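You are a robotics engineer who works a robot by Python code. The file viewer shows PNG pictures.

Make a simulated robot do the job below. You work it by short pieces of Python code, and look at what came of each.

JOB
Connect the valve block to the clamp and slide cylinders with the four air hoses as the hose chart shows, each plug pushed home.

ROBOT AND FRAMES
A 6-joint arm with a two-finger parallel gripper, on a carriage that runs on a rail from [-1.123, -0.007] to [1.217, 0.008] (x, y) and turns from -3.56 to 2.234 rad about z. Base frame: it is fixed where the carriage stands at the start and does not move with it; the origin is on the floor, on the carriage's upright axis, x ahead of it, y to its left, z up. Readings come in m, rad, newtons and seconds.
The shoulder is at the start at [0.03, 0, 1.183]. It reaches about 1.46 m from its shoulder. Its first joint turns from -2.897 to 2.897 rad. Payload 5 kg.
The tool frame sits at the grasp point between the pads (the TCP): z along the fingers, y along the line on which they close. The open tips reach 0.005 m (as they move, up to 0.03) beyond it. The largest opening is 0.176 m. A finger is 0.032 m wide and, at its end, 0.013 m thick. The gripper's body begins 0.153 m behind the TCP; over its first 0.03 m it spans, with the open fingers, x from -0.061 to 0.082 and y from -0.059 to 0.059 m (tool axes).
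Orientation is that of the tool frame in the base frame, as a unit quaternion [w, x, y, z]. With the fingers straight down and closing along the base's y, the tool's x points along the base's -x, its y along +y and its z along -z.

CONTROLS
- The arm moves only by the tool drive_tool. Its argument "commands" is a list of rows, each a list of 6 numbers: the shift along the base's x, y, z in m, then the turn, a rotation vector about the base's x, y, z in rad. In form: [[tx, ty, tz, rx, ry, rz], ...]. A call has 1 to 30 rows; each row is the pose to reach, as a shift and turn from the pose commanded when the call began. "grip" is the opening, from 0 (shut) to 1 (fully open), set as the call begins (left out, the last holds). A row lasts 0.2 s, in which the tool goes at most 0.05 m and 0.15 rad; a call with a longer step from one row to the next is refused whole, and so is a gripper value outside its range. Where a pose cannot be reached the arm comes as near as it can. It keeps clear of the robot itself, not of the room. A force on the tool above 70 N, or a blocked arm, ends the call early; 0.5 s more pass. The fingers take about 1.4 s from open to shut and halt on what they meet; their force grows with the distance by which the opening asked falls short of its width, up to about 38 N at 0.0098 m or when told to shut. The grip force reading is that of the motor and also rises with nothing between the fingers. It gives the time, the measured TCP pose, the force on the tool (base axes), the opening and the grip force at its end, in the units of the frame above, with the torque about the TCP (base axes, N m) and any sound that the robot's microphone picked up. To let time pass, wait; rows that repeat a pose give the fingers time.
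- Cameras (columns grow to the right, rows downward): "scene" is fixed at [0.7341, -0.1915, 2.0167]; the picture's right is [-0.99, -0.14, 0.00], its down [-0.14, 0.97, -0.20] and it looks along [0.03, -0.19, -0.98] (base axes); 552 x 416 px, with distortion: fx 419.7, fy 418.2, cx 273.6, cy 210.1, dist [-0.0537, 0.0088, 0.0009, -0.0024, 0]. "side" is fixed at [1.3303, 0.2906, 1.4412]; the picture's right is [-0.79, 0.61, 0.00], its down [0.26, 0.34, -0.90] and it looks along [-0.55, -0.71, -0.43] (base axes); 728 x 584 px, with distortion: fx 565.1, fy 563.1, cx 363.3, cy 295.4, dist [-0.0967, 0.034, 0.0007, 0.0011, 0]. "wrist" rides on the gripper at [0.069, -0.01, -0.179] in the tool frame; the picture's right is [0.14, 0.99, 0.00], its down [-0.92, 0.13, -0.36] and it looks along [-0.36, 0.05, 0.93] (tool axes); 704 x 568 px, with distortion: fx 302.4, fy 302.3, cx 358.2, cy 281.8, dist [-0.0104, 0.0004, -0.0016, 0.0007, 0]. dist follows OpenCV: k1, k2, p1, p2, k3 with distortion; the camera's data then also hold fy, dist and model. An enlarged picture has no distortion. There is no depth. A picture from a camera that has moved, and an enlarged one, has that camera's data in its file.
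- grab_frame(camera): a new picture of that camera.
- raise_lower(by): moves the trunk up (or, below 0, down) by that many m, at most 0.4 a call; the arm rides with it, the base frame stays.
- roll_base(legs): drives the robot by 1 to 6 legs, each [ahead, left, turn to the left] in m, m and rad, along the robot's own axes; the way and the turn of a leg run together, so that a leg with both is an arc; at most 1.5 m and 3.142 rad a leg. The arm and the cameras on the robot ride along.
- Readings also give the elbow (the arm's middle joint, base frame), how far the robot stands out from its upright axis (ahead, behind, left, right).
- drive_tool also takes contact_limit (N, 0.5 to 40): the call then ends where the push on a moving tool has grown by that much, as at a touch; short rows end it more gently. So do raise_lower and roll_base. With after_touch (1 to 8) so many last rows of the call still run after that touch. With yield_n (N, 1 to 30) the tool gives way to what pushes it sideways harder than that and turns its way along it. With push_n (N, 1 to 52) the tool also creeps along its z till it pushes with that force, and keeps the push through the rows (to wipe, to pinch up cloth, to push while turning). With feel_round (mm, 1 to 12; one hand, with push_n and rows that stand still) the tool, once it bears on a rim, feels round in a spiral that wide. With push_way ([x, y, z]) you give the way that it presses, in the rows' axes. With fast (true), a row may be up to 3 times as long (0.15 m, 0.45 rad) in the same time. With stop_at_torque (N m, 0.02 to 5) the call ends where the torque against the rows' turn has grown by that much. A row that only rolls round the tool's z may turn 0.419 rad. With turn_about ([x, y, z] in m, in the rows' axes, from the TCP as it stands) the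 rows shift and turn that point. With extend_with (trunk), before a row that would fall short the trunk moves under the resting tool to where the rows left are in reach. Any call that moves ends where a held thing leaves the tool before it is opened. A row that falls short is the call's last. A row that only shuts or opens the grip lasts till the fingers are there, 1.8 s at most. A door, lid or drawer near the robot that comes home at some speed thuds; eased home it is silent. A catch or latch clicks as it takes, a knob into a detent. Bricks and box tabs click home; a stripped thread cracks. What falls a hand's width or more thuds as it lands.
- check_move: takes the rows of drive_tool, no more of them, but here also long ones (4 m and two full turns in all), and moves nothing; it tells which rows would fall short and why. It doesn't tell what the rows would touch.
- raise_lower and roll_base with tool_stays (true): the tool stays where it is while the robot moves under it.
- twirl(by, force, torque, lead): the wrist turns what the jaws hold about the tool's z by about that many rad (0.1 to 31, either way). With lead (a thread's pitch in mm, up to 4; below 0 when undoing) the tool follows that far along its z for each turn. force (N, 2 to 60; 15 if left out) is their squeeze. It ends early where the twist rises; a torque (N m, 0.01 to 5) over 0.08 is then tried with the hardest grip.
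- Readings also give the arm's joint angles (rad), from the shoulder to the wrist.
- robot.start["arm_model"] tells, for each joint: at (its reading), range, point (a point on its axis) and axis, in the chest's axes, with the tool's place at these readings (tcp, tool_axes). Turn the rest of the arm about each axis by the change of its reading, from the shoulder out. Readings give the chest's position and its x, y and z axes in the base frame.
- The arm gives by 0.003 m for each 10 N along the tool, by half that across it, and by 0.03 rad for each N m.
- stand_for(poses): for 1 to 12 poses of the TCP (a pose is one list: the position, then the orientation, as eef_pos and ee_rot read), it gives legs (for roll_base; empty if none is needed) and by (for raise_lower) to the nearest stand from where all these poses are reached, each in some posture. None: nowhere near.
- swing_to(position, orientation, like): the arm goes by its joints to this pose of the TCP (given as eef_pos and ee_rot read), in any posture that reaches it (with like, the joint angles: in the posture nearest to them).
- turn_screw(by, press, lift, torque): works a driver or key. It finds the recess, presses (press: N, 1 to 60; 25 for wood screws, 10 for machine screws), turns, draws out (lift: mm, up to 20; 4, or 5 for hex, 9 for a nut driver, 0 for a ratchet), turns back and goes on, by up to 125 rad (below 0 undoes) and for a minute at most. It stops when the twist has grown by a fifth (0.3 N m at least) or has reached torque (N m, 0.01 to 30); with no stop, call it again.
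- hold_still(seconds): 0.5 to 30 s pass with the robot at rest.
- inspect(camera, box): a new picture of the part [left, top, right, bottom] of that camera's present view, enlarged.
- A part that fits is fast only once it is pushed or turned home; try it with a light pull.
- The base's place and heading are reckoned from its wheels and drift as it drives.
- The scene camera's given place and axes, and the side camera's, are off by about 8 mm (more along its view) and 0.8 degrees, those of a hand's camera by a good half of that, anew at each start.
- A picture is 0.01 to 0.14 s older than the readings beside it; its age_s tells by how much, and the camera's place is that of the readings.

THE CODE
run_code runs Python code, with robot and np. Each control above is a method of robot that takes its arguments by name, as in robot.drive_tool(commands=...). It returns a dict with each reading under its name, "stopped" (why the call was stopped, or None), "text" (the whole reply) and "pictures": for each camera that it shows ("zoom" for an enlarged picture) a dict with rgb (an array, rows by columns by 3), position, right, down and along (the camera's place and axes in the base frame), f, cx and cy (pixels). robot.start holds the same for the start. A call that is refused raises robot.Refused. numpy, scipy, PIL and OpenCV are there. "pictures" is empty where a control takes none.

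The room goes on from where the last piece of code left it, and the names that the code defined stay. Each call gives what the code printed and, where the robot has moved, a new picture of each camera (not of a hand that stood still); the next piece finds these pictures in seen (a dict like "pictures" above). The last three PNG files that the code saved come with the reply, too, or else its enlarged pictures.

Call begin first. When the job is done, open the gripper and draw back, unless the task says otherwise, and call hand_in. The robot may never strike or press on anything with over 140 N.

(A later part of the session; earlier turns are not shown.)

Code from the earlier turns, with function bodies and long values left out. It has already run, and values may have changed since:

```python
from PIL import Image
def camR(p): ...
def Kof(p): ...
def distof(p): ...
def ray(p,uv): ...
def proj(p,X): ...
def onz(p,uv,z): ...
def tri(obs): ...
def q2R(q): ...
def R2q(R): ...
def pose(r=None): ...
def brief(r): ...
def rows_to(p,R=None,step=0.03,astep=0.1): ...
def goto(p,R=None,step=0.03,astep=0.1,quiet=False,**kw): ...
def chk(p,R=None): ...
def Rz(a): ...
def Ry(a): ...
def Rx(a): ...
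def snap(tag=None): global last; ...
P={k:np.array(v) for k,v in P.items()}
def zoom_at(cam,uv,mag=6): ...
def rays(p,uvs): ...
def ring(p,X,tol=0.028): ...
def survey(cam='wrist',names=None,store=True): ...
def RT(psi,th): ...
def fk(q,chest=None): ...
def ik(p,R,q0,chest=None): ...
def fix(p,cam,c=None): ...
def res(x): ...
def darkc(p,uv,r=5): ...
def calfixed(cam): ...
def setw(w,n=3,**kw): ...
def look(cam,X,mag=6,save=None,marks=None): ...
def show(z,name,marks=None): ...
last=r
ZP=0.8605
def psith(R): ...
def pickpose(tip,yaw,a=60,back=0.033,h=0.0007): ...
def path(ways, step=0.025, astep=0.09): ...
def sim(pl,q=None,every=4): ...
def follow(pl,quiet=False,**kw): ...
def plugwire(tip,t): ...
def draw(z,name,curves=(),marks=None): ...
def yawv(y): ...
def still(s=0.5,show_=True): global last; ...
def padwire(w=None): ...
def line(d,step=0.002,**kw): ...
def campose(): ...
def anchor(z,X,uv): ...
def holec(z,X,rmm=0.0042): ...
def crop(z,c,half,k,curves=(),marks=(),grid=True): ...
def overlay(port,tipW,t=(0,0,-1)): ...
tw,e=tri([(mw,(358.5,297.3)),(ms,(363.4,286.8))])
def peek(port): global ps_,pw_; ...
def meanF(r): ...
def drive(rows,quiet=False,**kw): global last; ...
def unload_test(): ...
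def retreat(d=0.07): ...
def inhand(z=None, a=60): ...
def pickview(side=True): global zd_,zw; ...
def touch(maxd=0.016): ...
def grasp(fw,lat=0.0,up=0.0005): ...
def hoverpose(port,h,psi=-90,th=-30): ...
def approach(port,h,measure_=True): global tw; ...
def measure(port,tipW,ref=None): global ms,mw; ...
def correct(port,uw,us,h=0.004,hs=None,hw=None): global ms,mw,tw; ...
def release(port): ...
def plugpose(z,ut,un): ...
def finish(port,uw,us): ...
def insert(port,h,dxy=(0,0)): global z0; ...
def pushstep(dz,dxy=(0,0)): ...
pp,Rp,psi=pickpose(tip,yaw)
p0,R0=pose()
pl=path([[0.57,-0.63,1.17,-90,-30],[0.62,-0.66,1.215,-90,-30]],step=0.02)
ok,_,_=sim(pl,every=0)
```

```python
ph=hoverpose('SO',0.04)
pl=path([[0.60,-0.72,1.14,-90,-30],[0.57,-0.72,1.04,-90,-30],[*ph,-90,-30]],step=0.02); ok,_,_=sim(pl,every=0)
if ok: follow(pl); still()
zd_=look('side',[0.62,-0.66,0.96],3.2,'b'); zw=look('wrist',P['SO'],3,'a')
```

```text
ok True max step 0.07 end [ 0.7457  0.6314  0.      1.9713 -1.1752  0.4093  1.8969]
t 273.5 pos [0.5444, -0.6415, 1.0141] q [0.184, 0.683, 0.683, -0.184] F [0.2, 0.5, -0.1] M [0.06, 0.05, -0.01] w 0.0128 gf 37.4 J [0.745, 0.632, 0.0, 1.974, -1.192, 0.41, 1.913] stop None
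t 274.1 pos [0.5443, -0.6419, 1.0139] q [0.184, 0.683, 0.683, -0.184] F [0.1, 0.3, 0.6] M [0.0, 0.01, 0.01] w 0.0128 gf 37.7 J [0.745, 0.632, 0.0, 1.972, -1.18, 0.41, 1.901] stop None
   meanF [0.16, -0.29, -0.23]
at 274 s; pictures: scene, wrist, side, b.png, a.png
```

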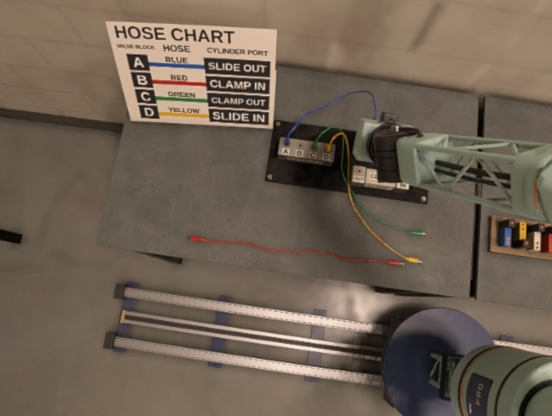

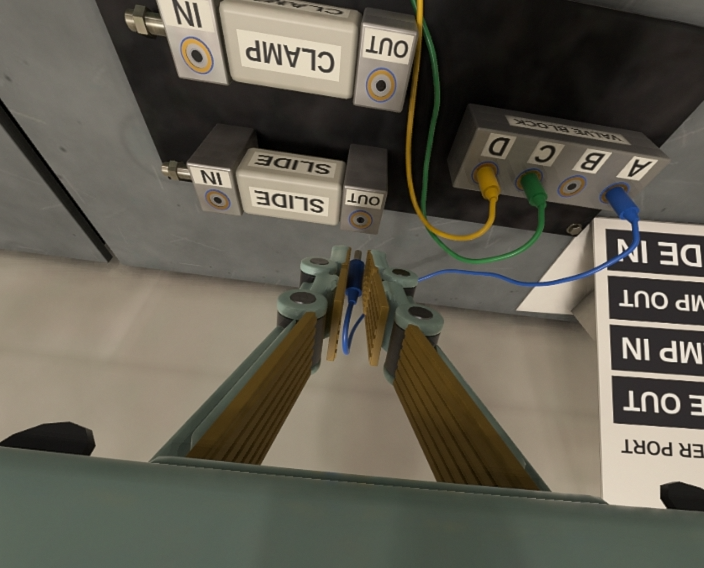

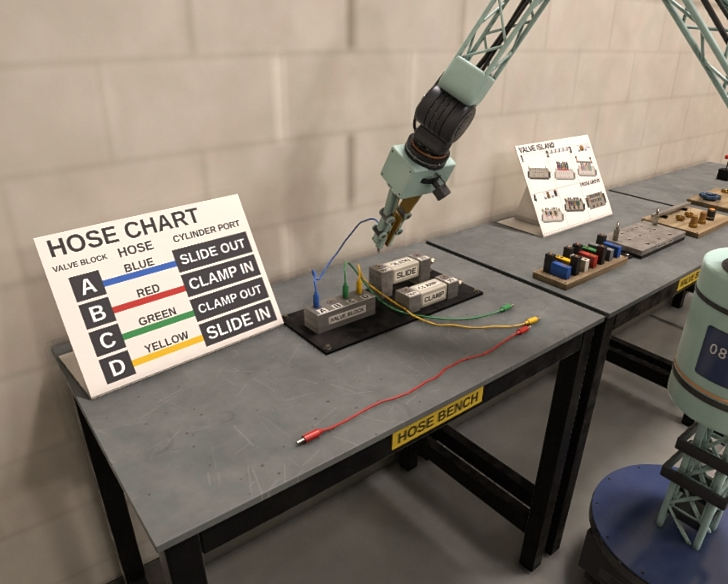

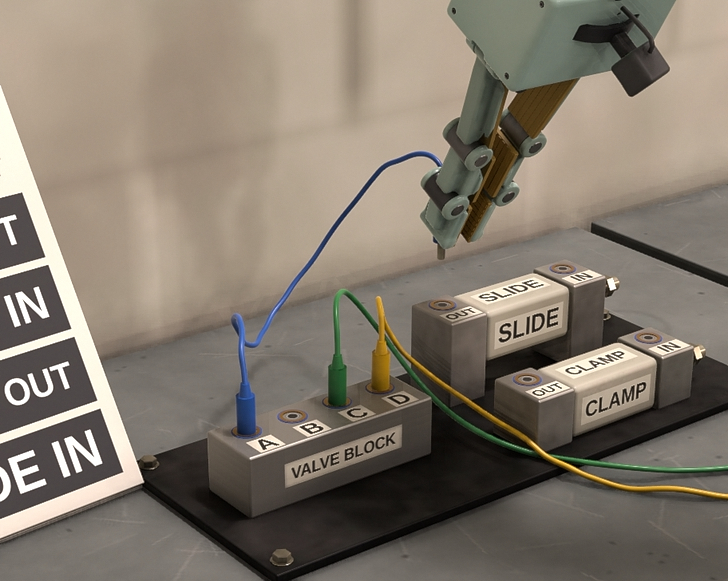

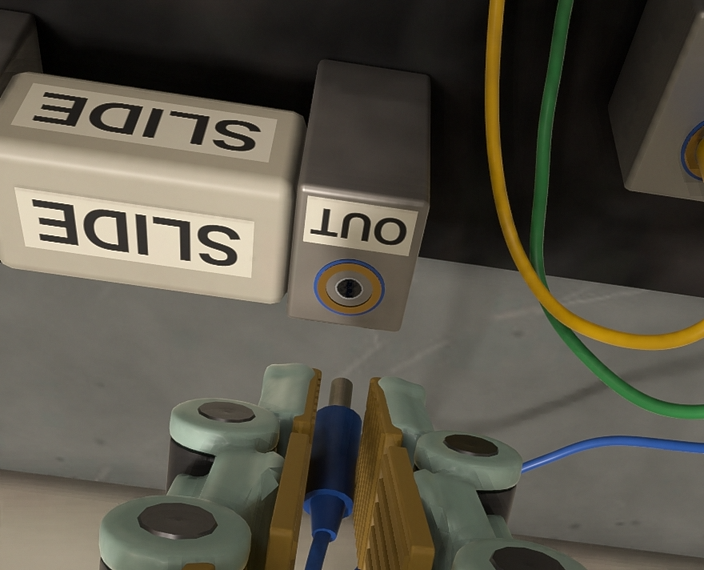

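```python
approach('SO',0.013)
zz=look('wrist',tw+[0,0,0.02],6); zz['position']=mw['position']; draw(zz,'c',plugwire(tw,[0,0,-1]));
```

```text
t 276.1 pos [0.5464, -0.6381, 0.9858] q [0.184, 0.683, 0.683, -0.184] F [-0.3, 0.7, 0.0] M [-0.01, -0.03, -0.06] w 0.0128 gf 37.9 J [0.74, 0.668, 0.0, 1.981, -1.279, 0.396, 2.014] stop None
   meanF [-0.42, 0.22, -0.24]
hole px off [ 0.9553 -3.3428]
[0.0025 0.0004 0.0107]
at 276 s; pictures: scene, wrist, side, a.png, b.png, c.png
```

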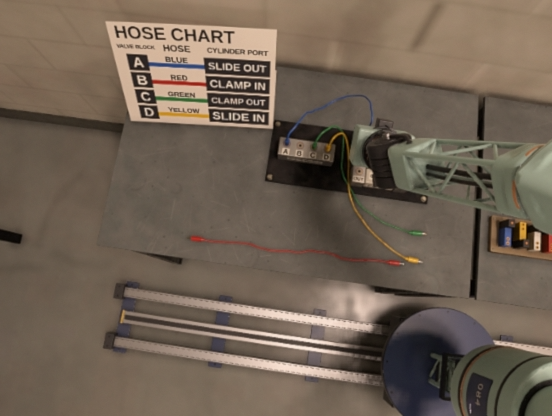

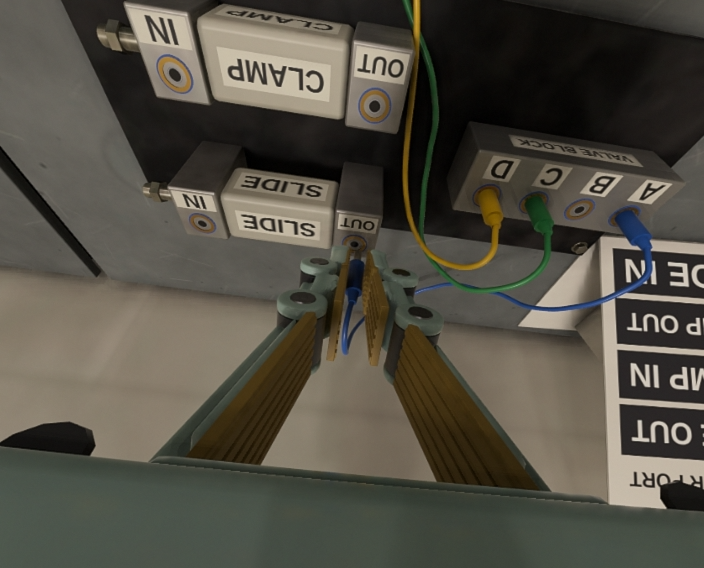

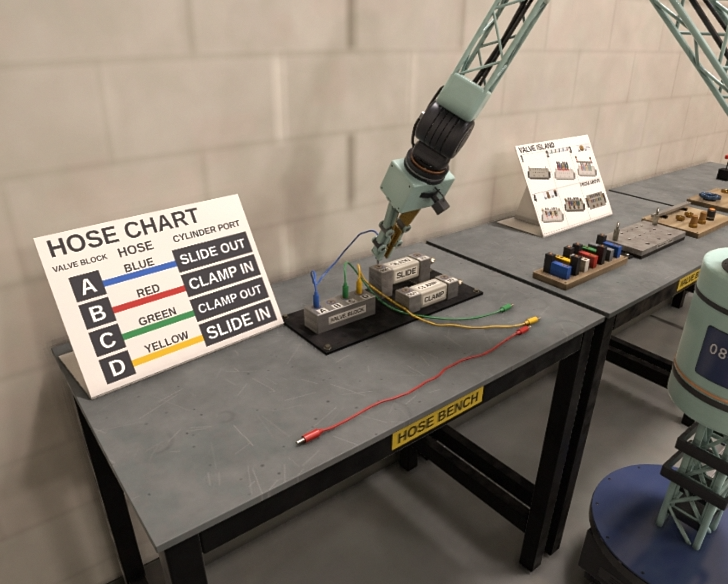

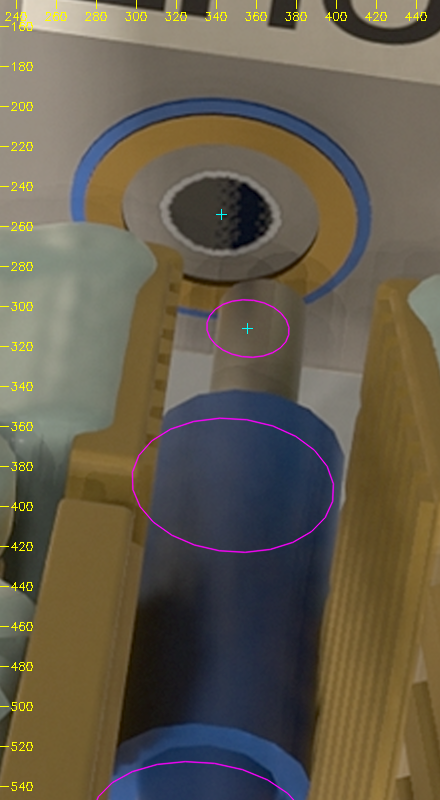

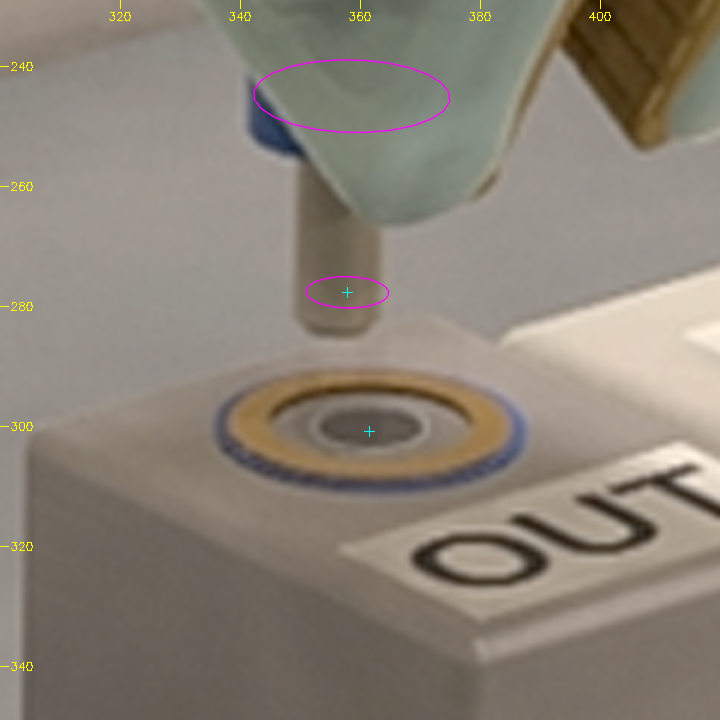

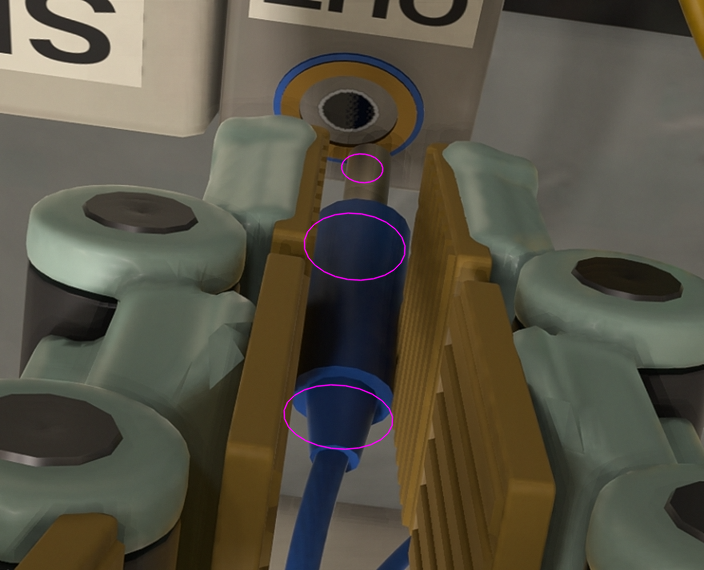

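```python
correct('SO',(363,301),(356.2,282.3),0.0045,hs=(361.7,300.2))
```

```text
off [0.0034 0.0004 0.0087] [0.0, 0.0]
hole px off [ 0.6092 -5.2754]
at 277 s; pictures: scene, wrist, side, a.png, b.png
```

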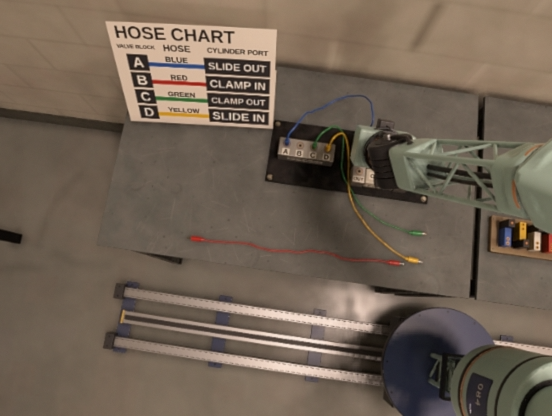

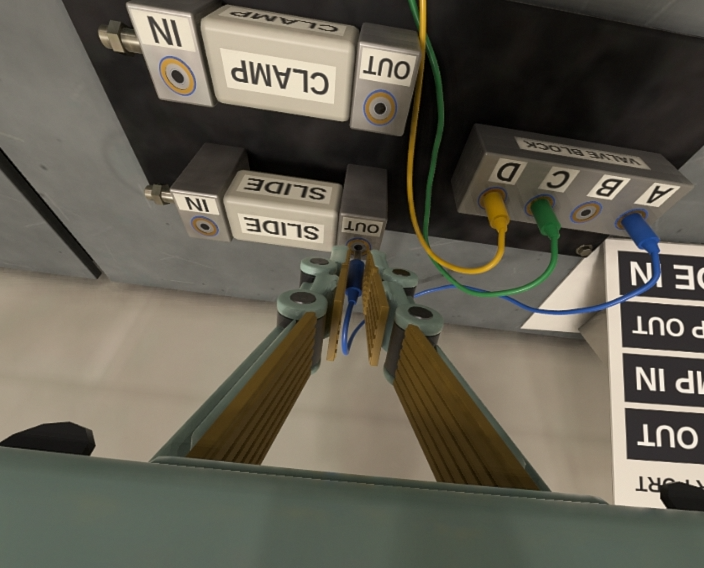

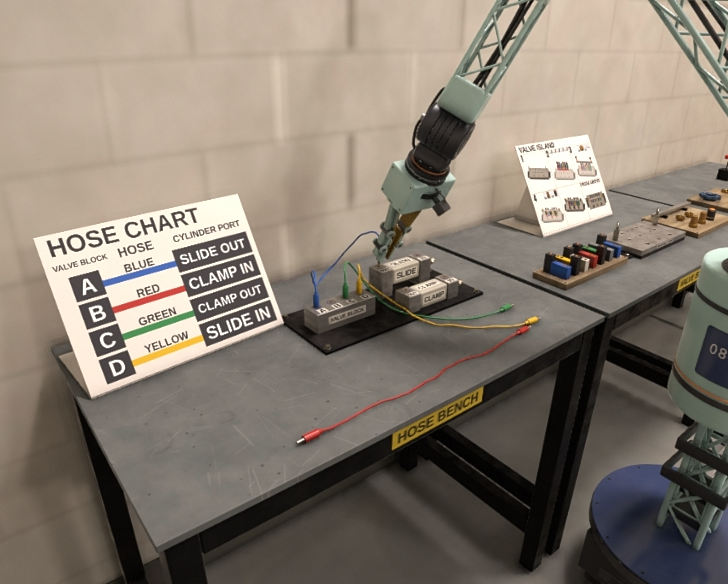

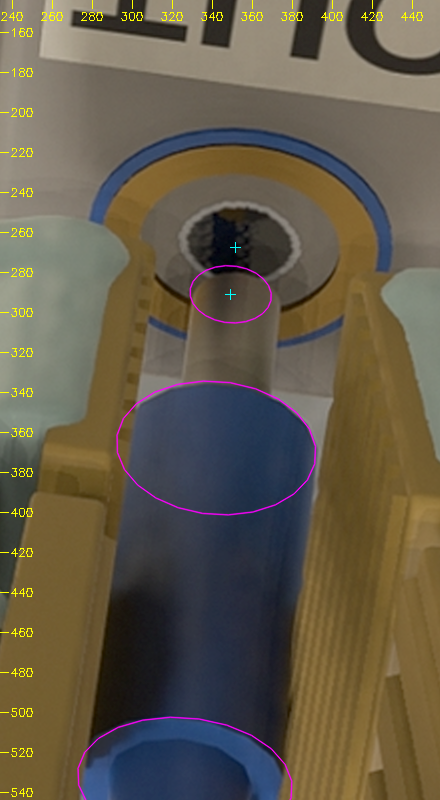

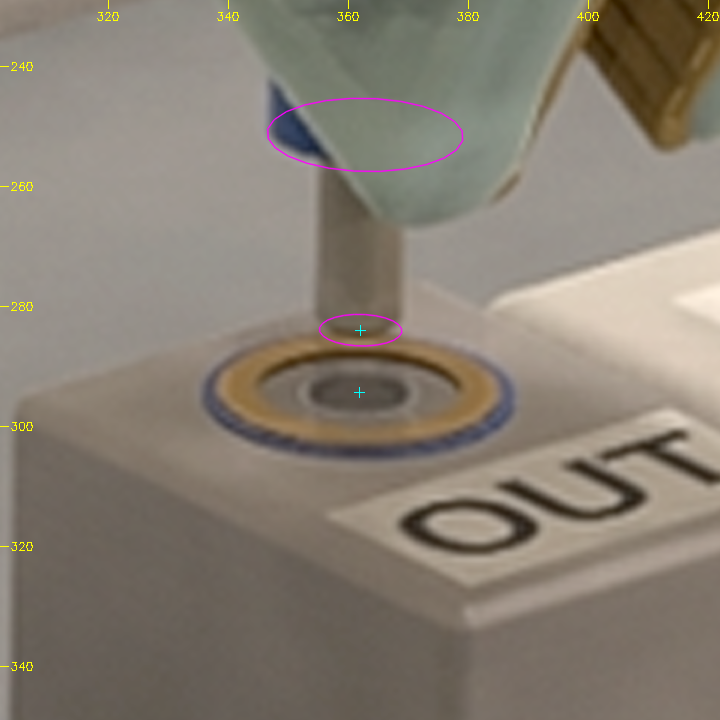

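```python
mw=anchor(mw,P['SO'],(354,265.5))
okSO=finish('SO',(351,293.5),(362,282.5))
```

```text
off [-0.0001 -0.0002  0.0051] [0.0, 0.0]
first depth 4.6 [-1.42 -0.33  2.58]
   z 0.971 F [-3.24 -1.03  4.33] w 0.0128
   z 0.9694 F [-3.74 -1.22  3.6 ] w 0.0128
   z 0.9685 F [-2.52 -1.26  7.18] w 0.0128
   z 0.9666 F [-1.46 -0.76  8.66] w 0.0128
   z 0.965 F [-1.25 -0.6   9.76] w 0.0128
  >> ['heard: snap']
   z 0.9636 F [-1.44 -0.25  7.67] w 0.0128
   z 0.9635 F [-0.8  -1.17  9.5 ] w 0.0128
   z 0.9631 F [-1.78 -1.04 14.2 ] w 0.0128
   z 0.9629 F [-1.61 -1.24 16.83] w 0.0128
   z 0.9628 F [-1.96 -1.01 19.11] w 0.0128
snap True depth 14.3
at 291 s; pictures: scene, wrist, side, a.png, b.png
```

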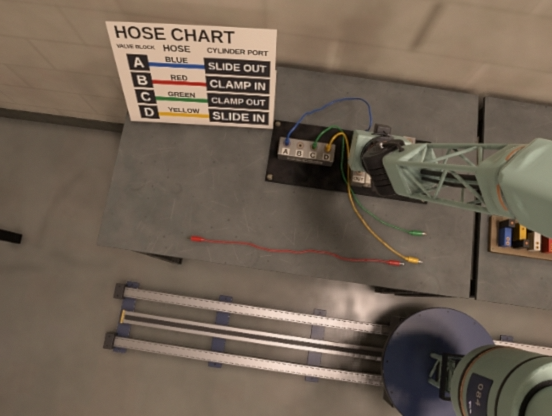

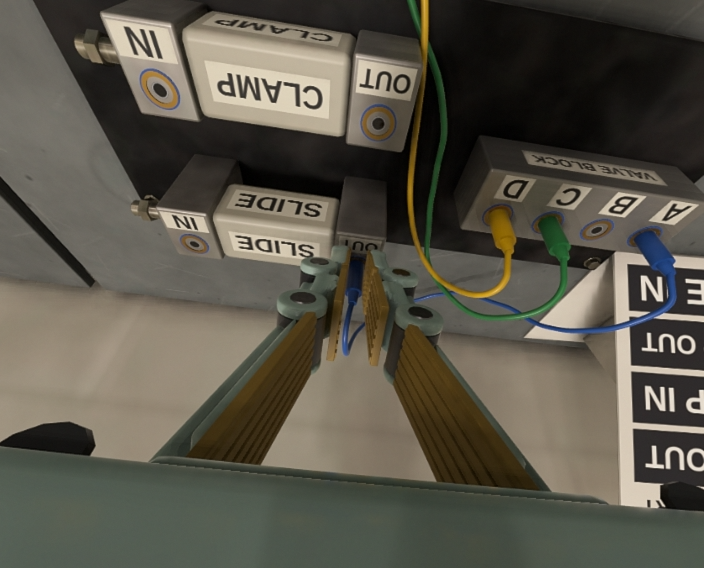

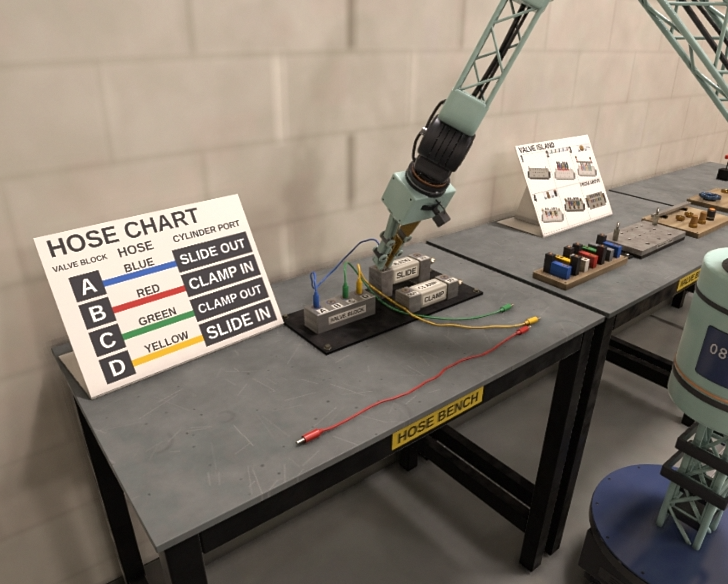

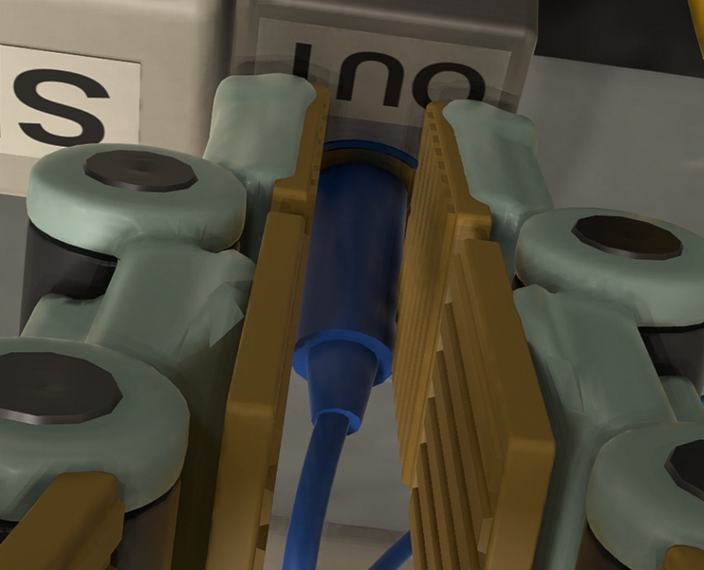

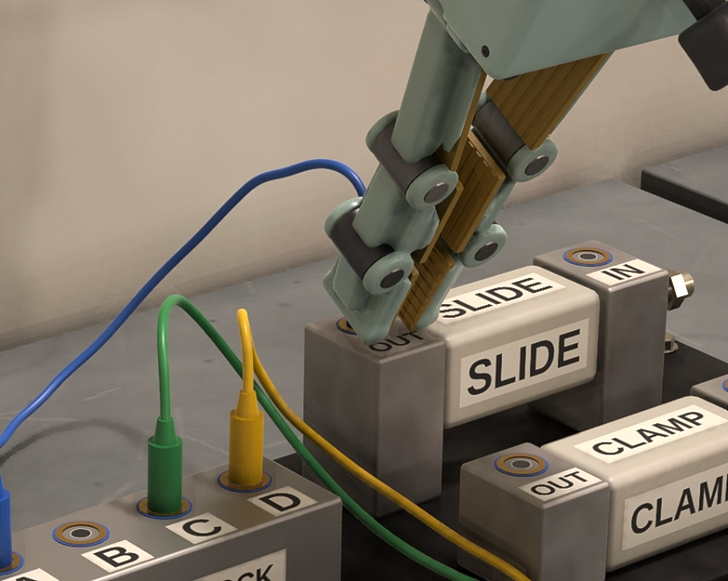

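```python
release('SO'); Image.open('b.png').save('c.png')
pl=path([[0.52,-0.52,1.08,-80,-20],[0.45,-0.42,1.05,-40,5],[0.38,-0.36,0.97,0,15]]); ok,_,_=sim(pl,every=0)
if ok: follow(pl,grip=0.07/0.176); still()
zw=look('wrist',[0.36,-0.37,ZP],2.5,'a'); zd_=look('side',[0.38,-0.38,ZP],6,'b')
```

```text
z 0.9629 F [-1.16 -1.14  9.14] w 0.0128
   z 0.9631 F [ 1.85 -0.86  2.66] w 0.0128
   z 0.9632 F [ 1.18 -0.42 -2.34] w 0.0128
pull [ 1.18 -0.42 -2.34]
   z 0.9632 F [ 0.85 -0.56  0.3 ] w 0.0128
t 299.0 pos [0.5466, -0.5939, 1.0404] q [0.183, 0.683, 0.682, -0.186] F [-0.6, -0.2, 0.3] M [0.03, 0.04, -0.02] w 0.0224 gf 0.0 J [0.688, 0.571, 0.0, 2.03, -1.157, 0.442, 1.932] stop None
t 299.5 pos [0.5465, -0.5939, 1.0406] q [0.183, 0.683, 0.682, -0.184] F [0.2, 0.1, 0.4] M [-0.02, -0.02, -0.01] w 0.0224 gf 0.0 J [0.689, 0.572, 0.0, 2.03, -1.152, 0.443, 1.927] stop None
   meanF [-0.11, 0.0, -0.07]
ok True max step 0.21 end [ 0.6906  0.5337  0.      2.2736 -0.3151  0.5605 -0.4041]
t 304.3 pos [0.3774, -0.3599, 0.9693] q [-0.129, -0.001, 0.992, -0.002] F [0.1, -0.3, 0.9] M [-0.1, 0.06, 0.04] w 0.07 gf 0.2 J [0.693, 0.531, 0.0, 2.285, -0.323, 0.548, -0.401] stop None
t 304.8 pos [0.3776, -0.3603, 0.9694] q [-0.13, 0.0, 0.992, -0.002] F [-0.7, 0.3, 0.4] M [0.01, -0.02, 0.0] w 0.07 gf 0.0 J [0.693, 0.531, 0.0, 2.281, -0.321, 0.552, -0.401] stop None
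   meanF [-0.04, -0.02, 0.04]
at 305 s; pictures: scene, wrist, side, c.png, a.png, b.png
```

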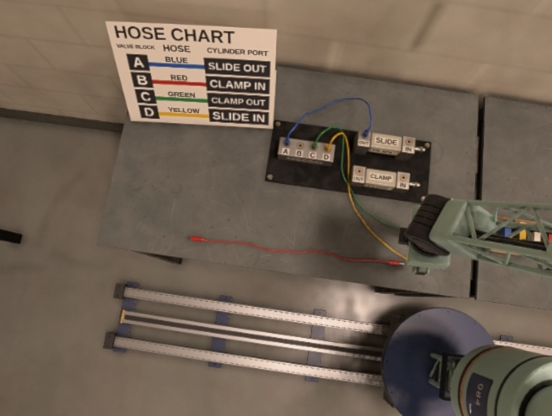

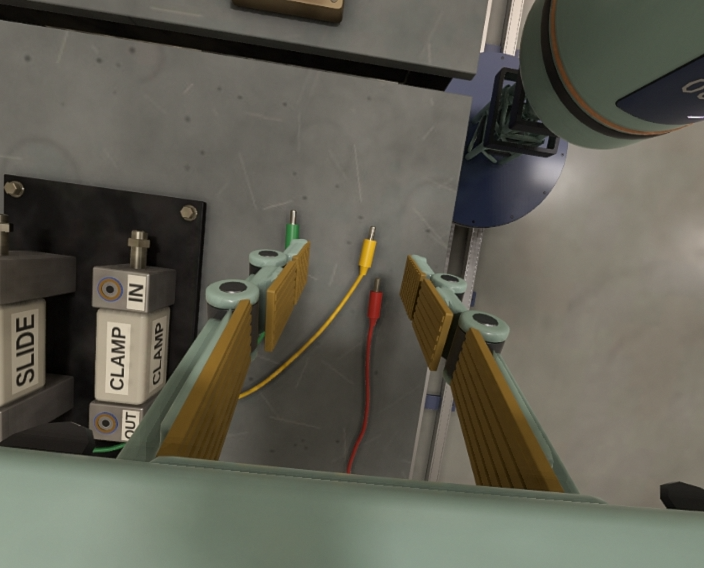

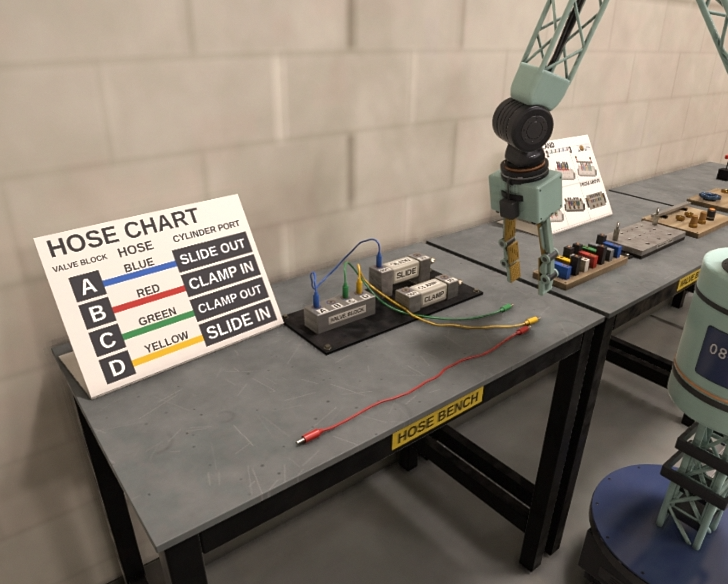

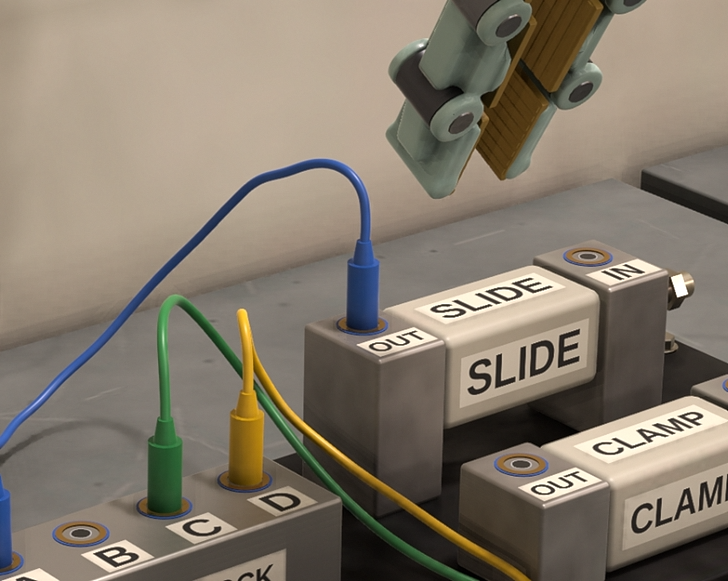

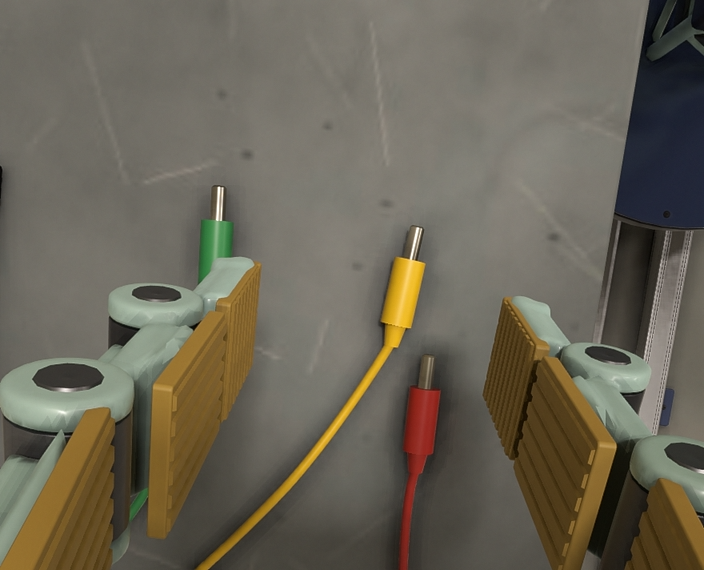

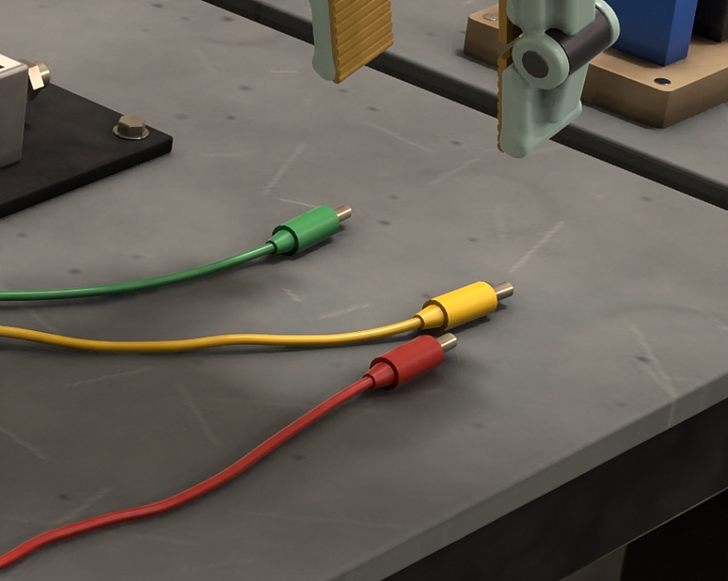

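```python
tip,yaw=plugpose(zw,(417,227),(392,347)); yaw%=360
pp,Rp,psi=pickpose(tip,yaw,a=15,back=0.036,h=0.0)
pl=path([[*(pp+[0,0,0.02]),psi,15]]); ok,_,_=sim(pl,every=0)
follow(pl,grip=0.026/0.176); still()
zw=look('wrist',tip-0.02*yawv(yaw),5,'a')
r=line([0,0,-0.0185],0.002,contact_limit=3)
drive([[0]*6]*2,grip=0.0)
if 0.011<last['width']<0.0145:
    p0,_=pose()
    follow(path([[p0[0],p0[1],p0[2]+0.01,psi,15],[p0[0]-0.004,-0.390,p0[2]+0.01,0,15]],step=0.008,astep=0.05))
    line([0,0,-0.014],0.002,contact_limit=3)
    setw(0.024,2)
    line([0,0,0.03],0.01,quiet=True)
    line([0.02,0,0.05],0.012,quiet=True); setw(0.07,2); still()
zw=look('wrist',[0.37,-0.39,ZP],2.5,'b'); zd_=look('side',[0.39,-0.40,ZP],6,'c')
```

```text
tip [ 0.3345 -0.347   0.8605] len 0.04931628836503712 yaw 176.10101564596502
ok True max step 0.05 end [ 0.705   0.6386  0.      2.3306 -0.3933  0.413  -0.2572]
t 305.8 pos [0.363, -0.349, 0.9032] q [-0.134, 0.034, 0.99, 0.008] F [-0.1, 0.8, 0.9] M [-0.04, -0.06, 0.01] w 0.0256 gf 0.0 J [0.703, 0.642, 0.0, 2.323, -0.375, 0.426, -0.271] stop None
t 306.3 pos [0.3631, -0.3491, 0.9033] q [-0.133, 0.034, 0.991, 0.008] F [0.3, -0.1, 0.2] M [0.0, 0.01, 0.01] w 0.0256 gf 0.0 J [0.703, 0.641, 0.0, 2.325, -0.377, 0.422, -0.272] stop None
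   meanF [-0.04, -0.17, -0.03]
t 308.6 pos [0.3628, -0.3493, 0.884] q [-0.133, 0.034, 0.991, 0.008] F [1.0, 0.4, -0.4] M [0.05, -0.02, 0.01] w 0.0256 gf 0.0 J [0.705, 0.675, 0.0, 2.328, -0.41, 0.389, -0.237] stop None
t 309.5 pos [0.363, -0.3492, 0.884] q [-0.131, 0.034, 0.991, 0.007] F [-0.7, -0.3, 0.0] M [-0.01, 0.0, 0.01] w 0.0129 gf 37.2 J [0.707, 0.674, 0.0, 2.33, -0.408, 0.384, -0.241] stop None
t 311.6 pos [0.3577, -0.3906, 0.8932] q [-0.129, 0.0, 0.992, -0.004] F [-0.1, 0.2, -0.3] M [-0.02, 0.0, 0.03] w 0.0129 gf 37.2 J [0.754, 0.663, 0.0, 2.293, -0.468, 0.412, -0.304] stop None
t 313.4 pos [0.3557, -0.3891, 0.8837] q [-0.13, -0.001, 0.991, 0.001] F [-0.2, 0.0, 0.3] M [-0.02, 0.03, 0.0] w 0.0129 gf 37.9 J [0.756, 0.682, 0.0, 2.29, -0.469, 0.401, -0.304] stop stopped in row 7: the force on the tool changed by as much as was asked; the commanded pose now lies on the row's line, as far along as the tool got
  >> ["stopped in row 7: the force on the tool changed by as much as was asked; the commanded pose now lies on the row's line, as far along as the tool got"]
t 314.4 pos [0.3557, -0.3892, 0.8837] q [-0.13, -0.001, 0.991, 0.001] F [-0.1, 0.8, 0.0] M [0.01, 0.03, -0.02] w 0.0236 gf 0.2 J [0.756, 0.682, 0.0, 2.29, -0.469, 0.401, -0.302] stop None
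t 317.7 pos [0.3775, -0.3879, 0.9633] q [-0.129, 0.0, 0.992, 0.0] F [-0.5, 0.2, 0.0] M [-0.01, -0.01, 0.0] w 0.0695 gf 0.0 J [0.731, 0.557, 0.0, 2.241, -0.328, 0.564, -0.435] stop None
t 318.2 pos [0.3775, -0.3879, 0.9633] q [-0.129, 0.0, 0.992, 0.0] F [-1.0, -0.1, -0.8] M [0.02, 0.01, 0.0] w 0.0702 gf 0.0 J [0.731, 0.557, 0.0, 2.241, -0.328, 0.564, -0.435] stop None
   meanF [0.11, 0.08, -0.03]
at 318 s; pictures: scene, wrist, side, a.png, b.png, c.png
```

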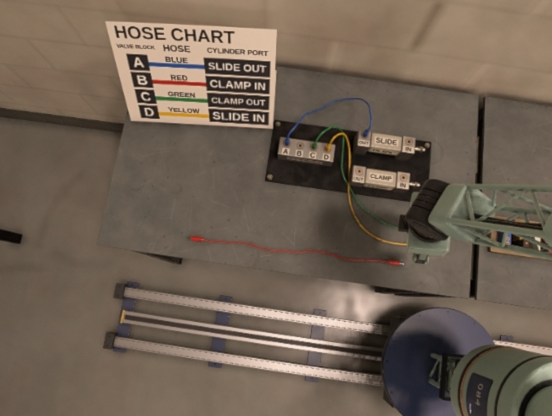

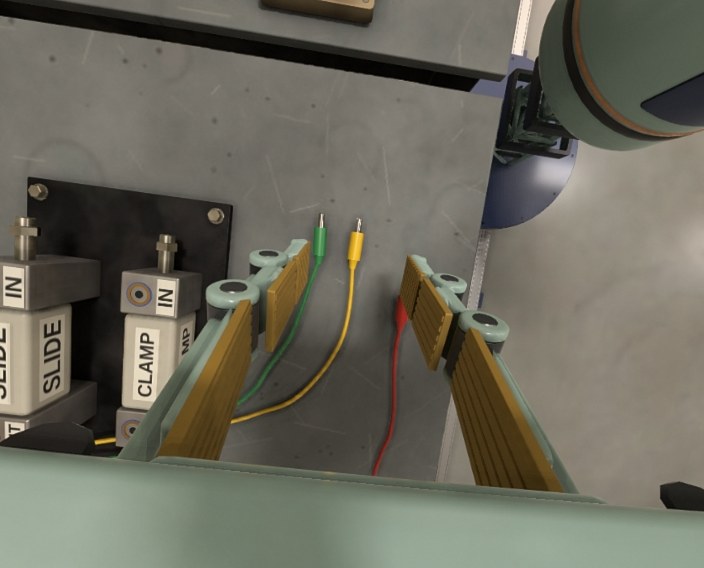

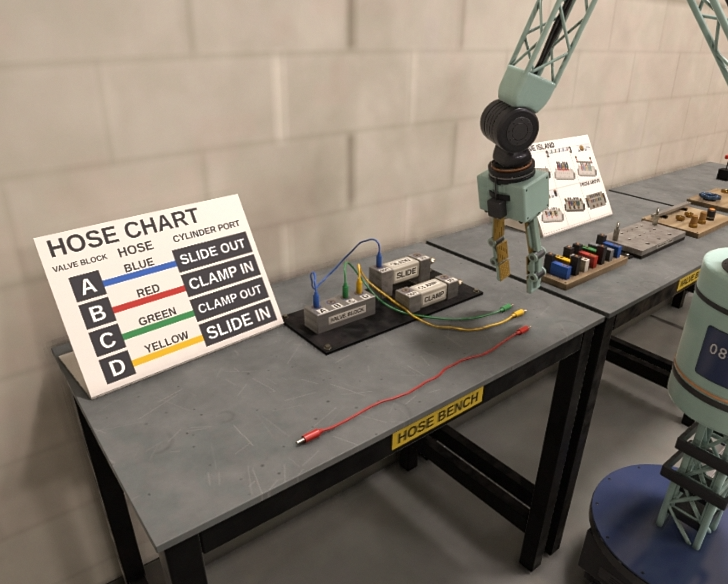

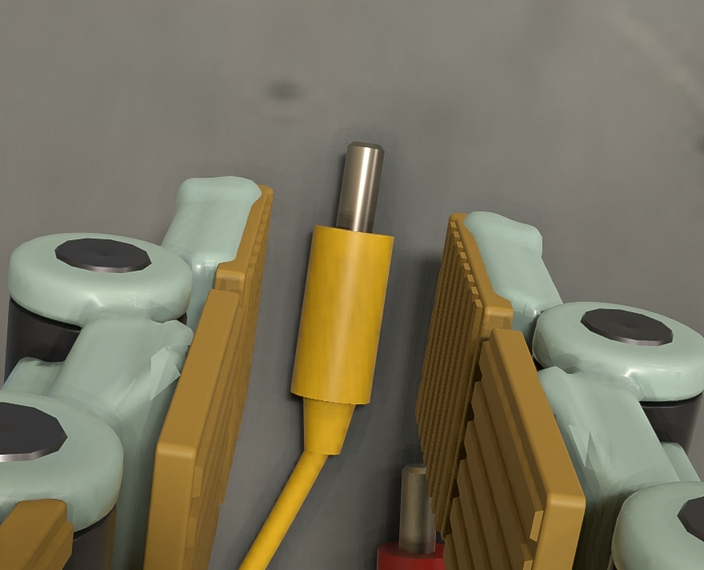

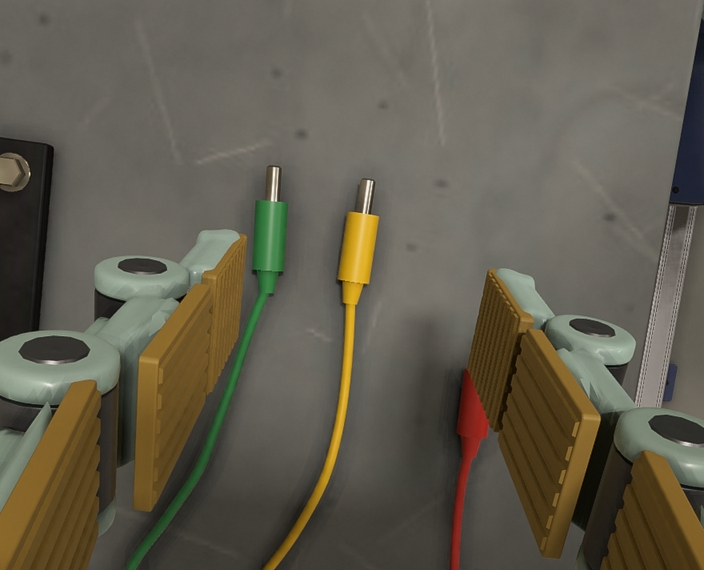

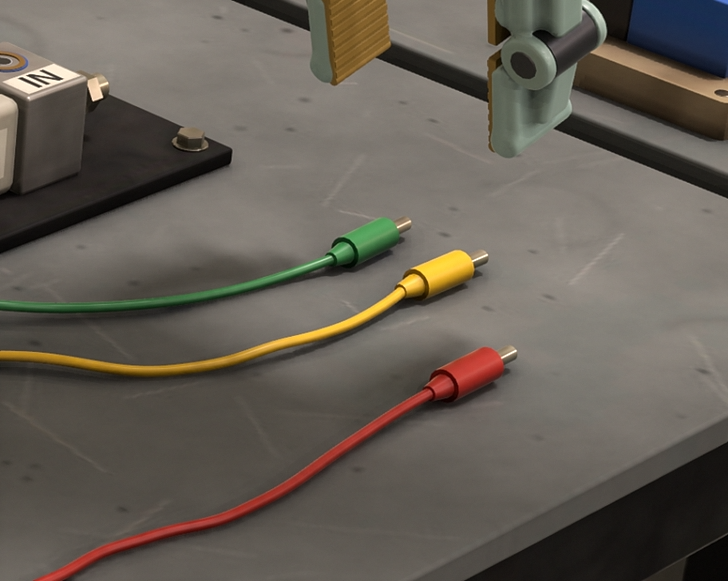

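```python
tip,yaw=plugpose(zw,(368,180),(350,303)); yaw%=360
pp,Rp,psi=pickpose(tip,yaw); pp=pp+[0,0.001,0]; print(pp,psi)
pl=path([[*(pp+[0,0,0.07]),psi,60],[*(pp+[0,0,0.012]),psi,60]],astep=0.07); ok,mx,q=sim(pl,every=0)
if ok and mx<0.6:
    follow(pl,grip=0.025/0.176); still(); pickview(False); Image.open('a.png').save('c.png')
    touch(0.02); pickview()
```

```text
tip [ 0.3289 -0.389   0.8605] len 0.04890060022727171 yaw 179.40921576588977
[ 0.3755 -0.3885  0.8811] -0.590784234110231
ok True max step 0.07 end [ 0.5538  0.999   0.      1.8589 -0.484   1.2947 -0.1511]
t 321.7 pos [0.3753, -0.3901, 0.8916] q [-0.504, 0.004, 0.864, 0.002] F [-0.6, -0.4, -0.2] M [-0.02, -0.02, 0.02] w 0.0243 gf 0.0 J [0.553, 1.005, 0.0, 1.854, -0.487, 1.302, -0.15] stop None
t 322.2 pos [0.3754, -0.3903, 0.8919] q [-0.499, 0.003, 0.866, 0.002] F [0.4, 0.4, 0.4] M [-0.02, -0.03, 0.01] w 0.0243 gf 0.2 J [0.555, 1.0, 0.0, 1.859, -0.487, 1.293, -0.152] stop None
   meanF [-0.31, -0.77, -0.17]
  >> ["stopped in row 18: the force on the tool changed by as much as was asked; the commanded pose now lies on the row's line, as far along as the tool got"]
touch True [0.376, -0.3894, 0.8776] [0.03 0.39 0.61]
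at 327 s; pictures: scene, wrist, side, c.png, a.png, b.png
```

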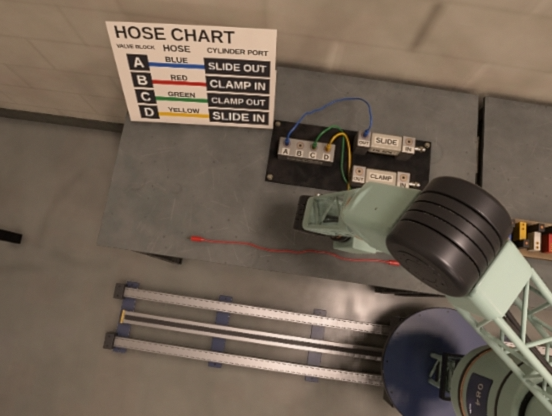

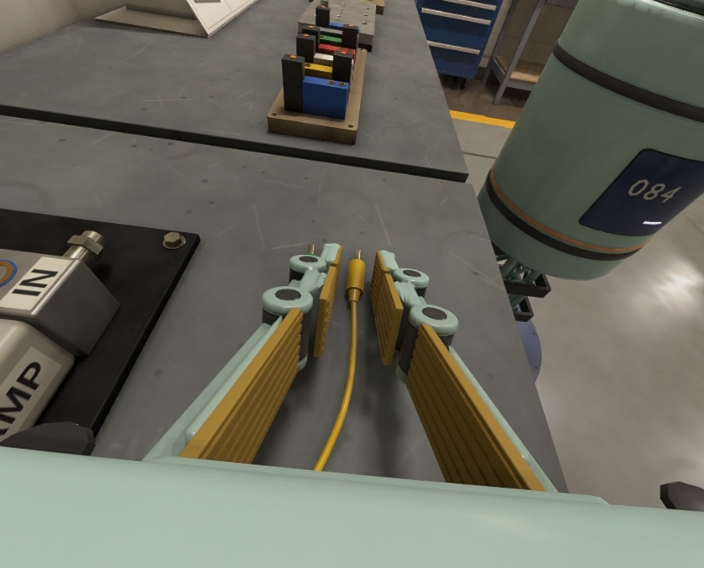

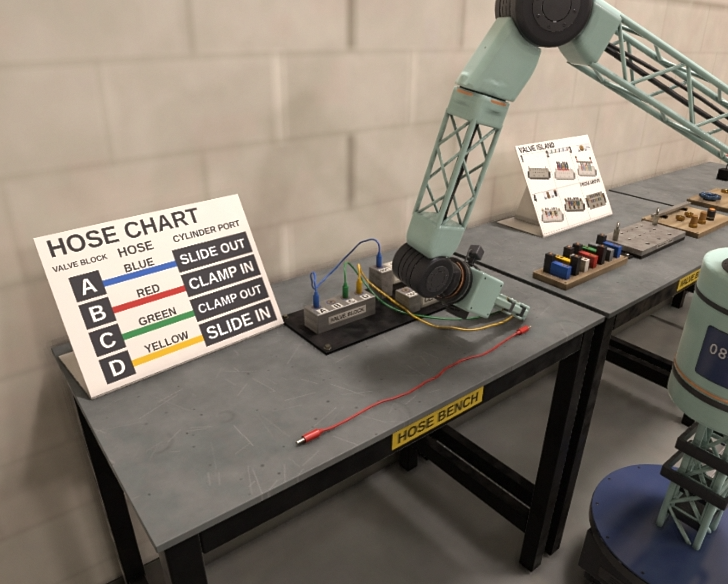

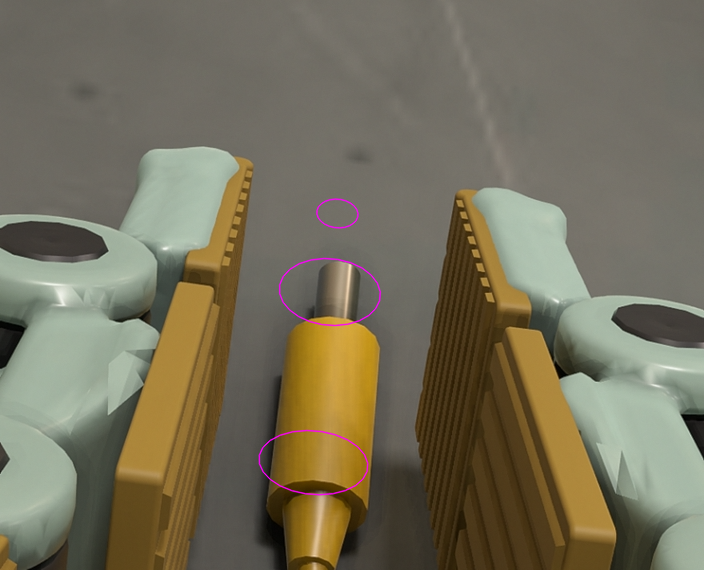

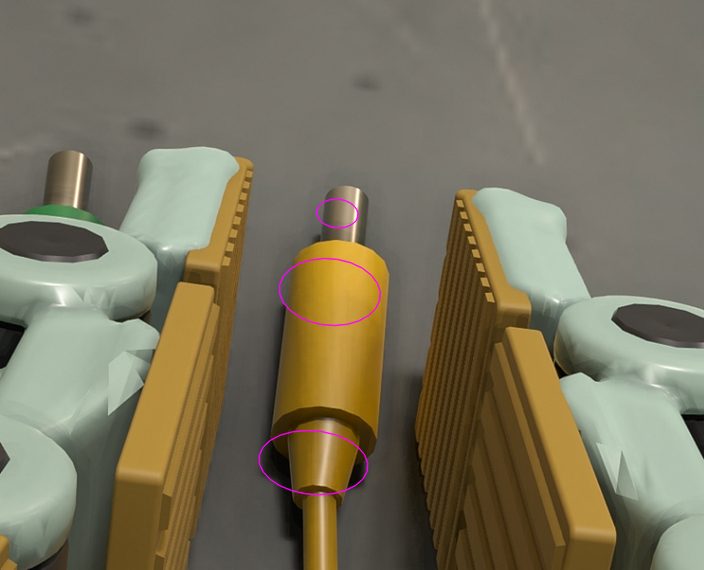

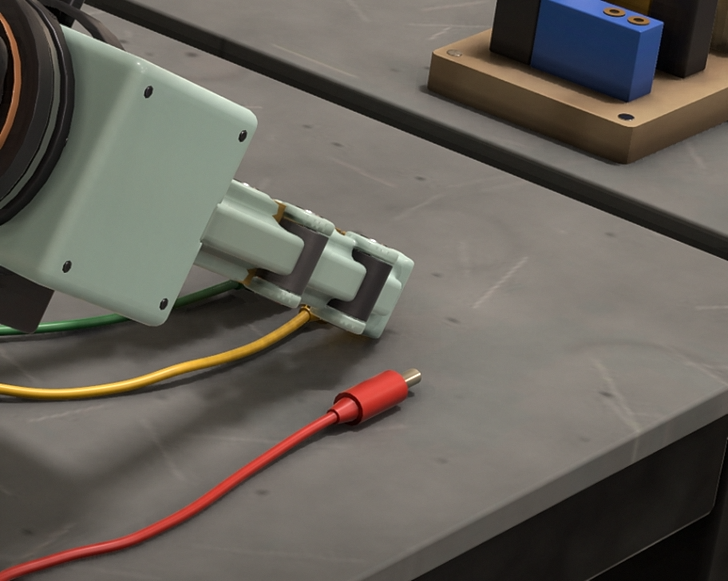

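```python
if grasp(0.0017,0.001):
    pickview(False)
    pl=path([[0.42,-0.40,0.98,psi,55],[0.47,-0.43,1.08,-20,25],[0.51,-0.50,1.16,-55,0],[0.53,-0.58,1.21,-90,-30],[0.52,-0.65,1.215,-90,-30]],astep=0.07); ok,_,_=sim(pl,every=0)
    if ok: follow(pl); still()
    zd_=look('side',[0.58,-0.64,1.06],2.6,'b')
```

```text
t 328.4 pos [0.3735, -0.3883, 0.8798] q [-0.5, 0.004, 0.866, 0.002] F [0.4, -0.2, 0.0] M [-0.03, -0.01, 0.06] w 0.0127 gf 38.1 J [0.553, 1.019, 0.0, 1.857, -0.489, 1.278, -0.143] stop None
held True 0.0127
ok True max step 0.14 end [ 0.7791  0.4018  0.      1.8515 -0.6684  0.6114  1.294 ]
t 339.1 pos [0.5207, -0.6502, 1.2148] q [0.181, 0.683, 0.684, -0.18] F [-0.2, -0.1, -0.6] M [0.01, -0.06, 0.03] w 0.0127 gf 37.8 J [0.782, 0.403, 0.0, 1.848, -0.656, 0.609, 1.278] stop None
t 339.6 pos [0.5208, -0.6501, 1.215] q [0.182, 0.686, 0.681, -0.182] F [-0.3, -0.6, 0.1] M [-0.06, -0.01, -0.05] w 0.0127 gf 37.8 J [0.778, 0.403, 0.0, 1.848, -0.663, 0.614, 1.293] stop None
   meanF [0.32, 0.27, -0.11]
at 340 s; pictures: scene, wrist, side, a.png, b.png
```

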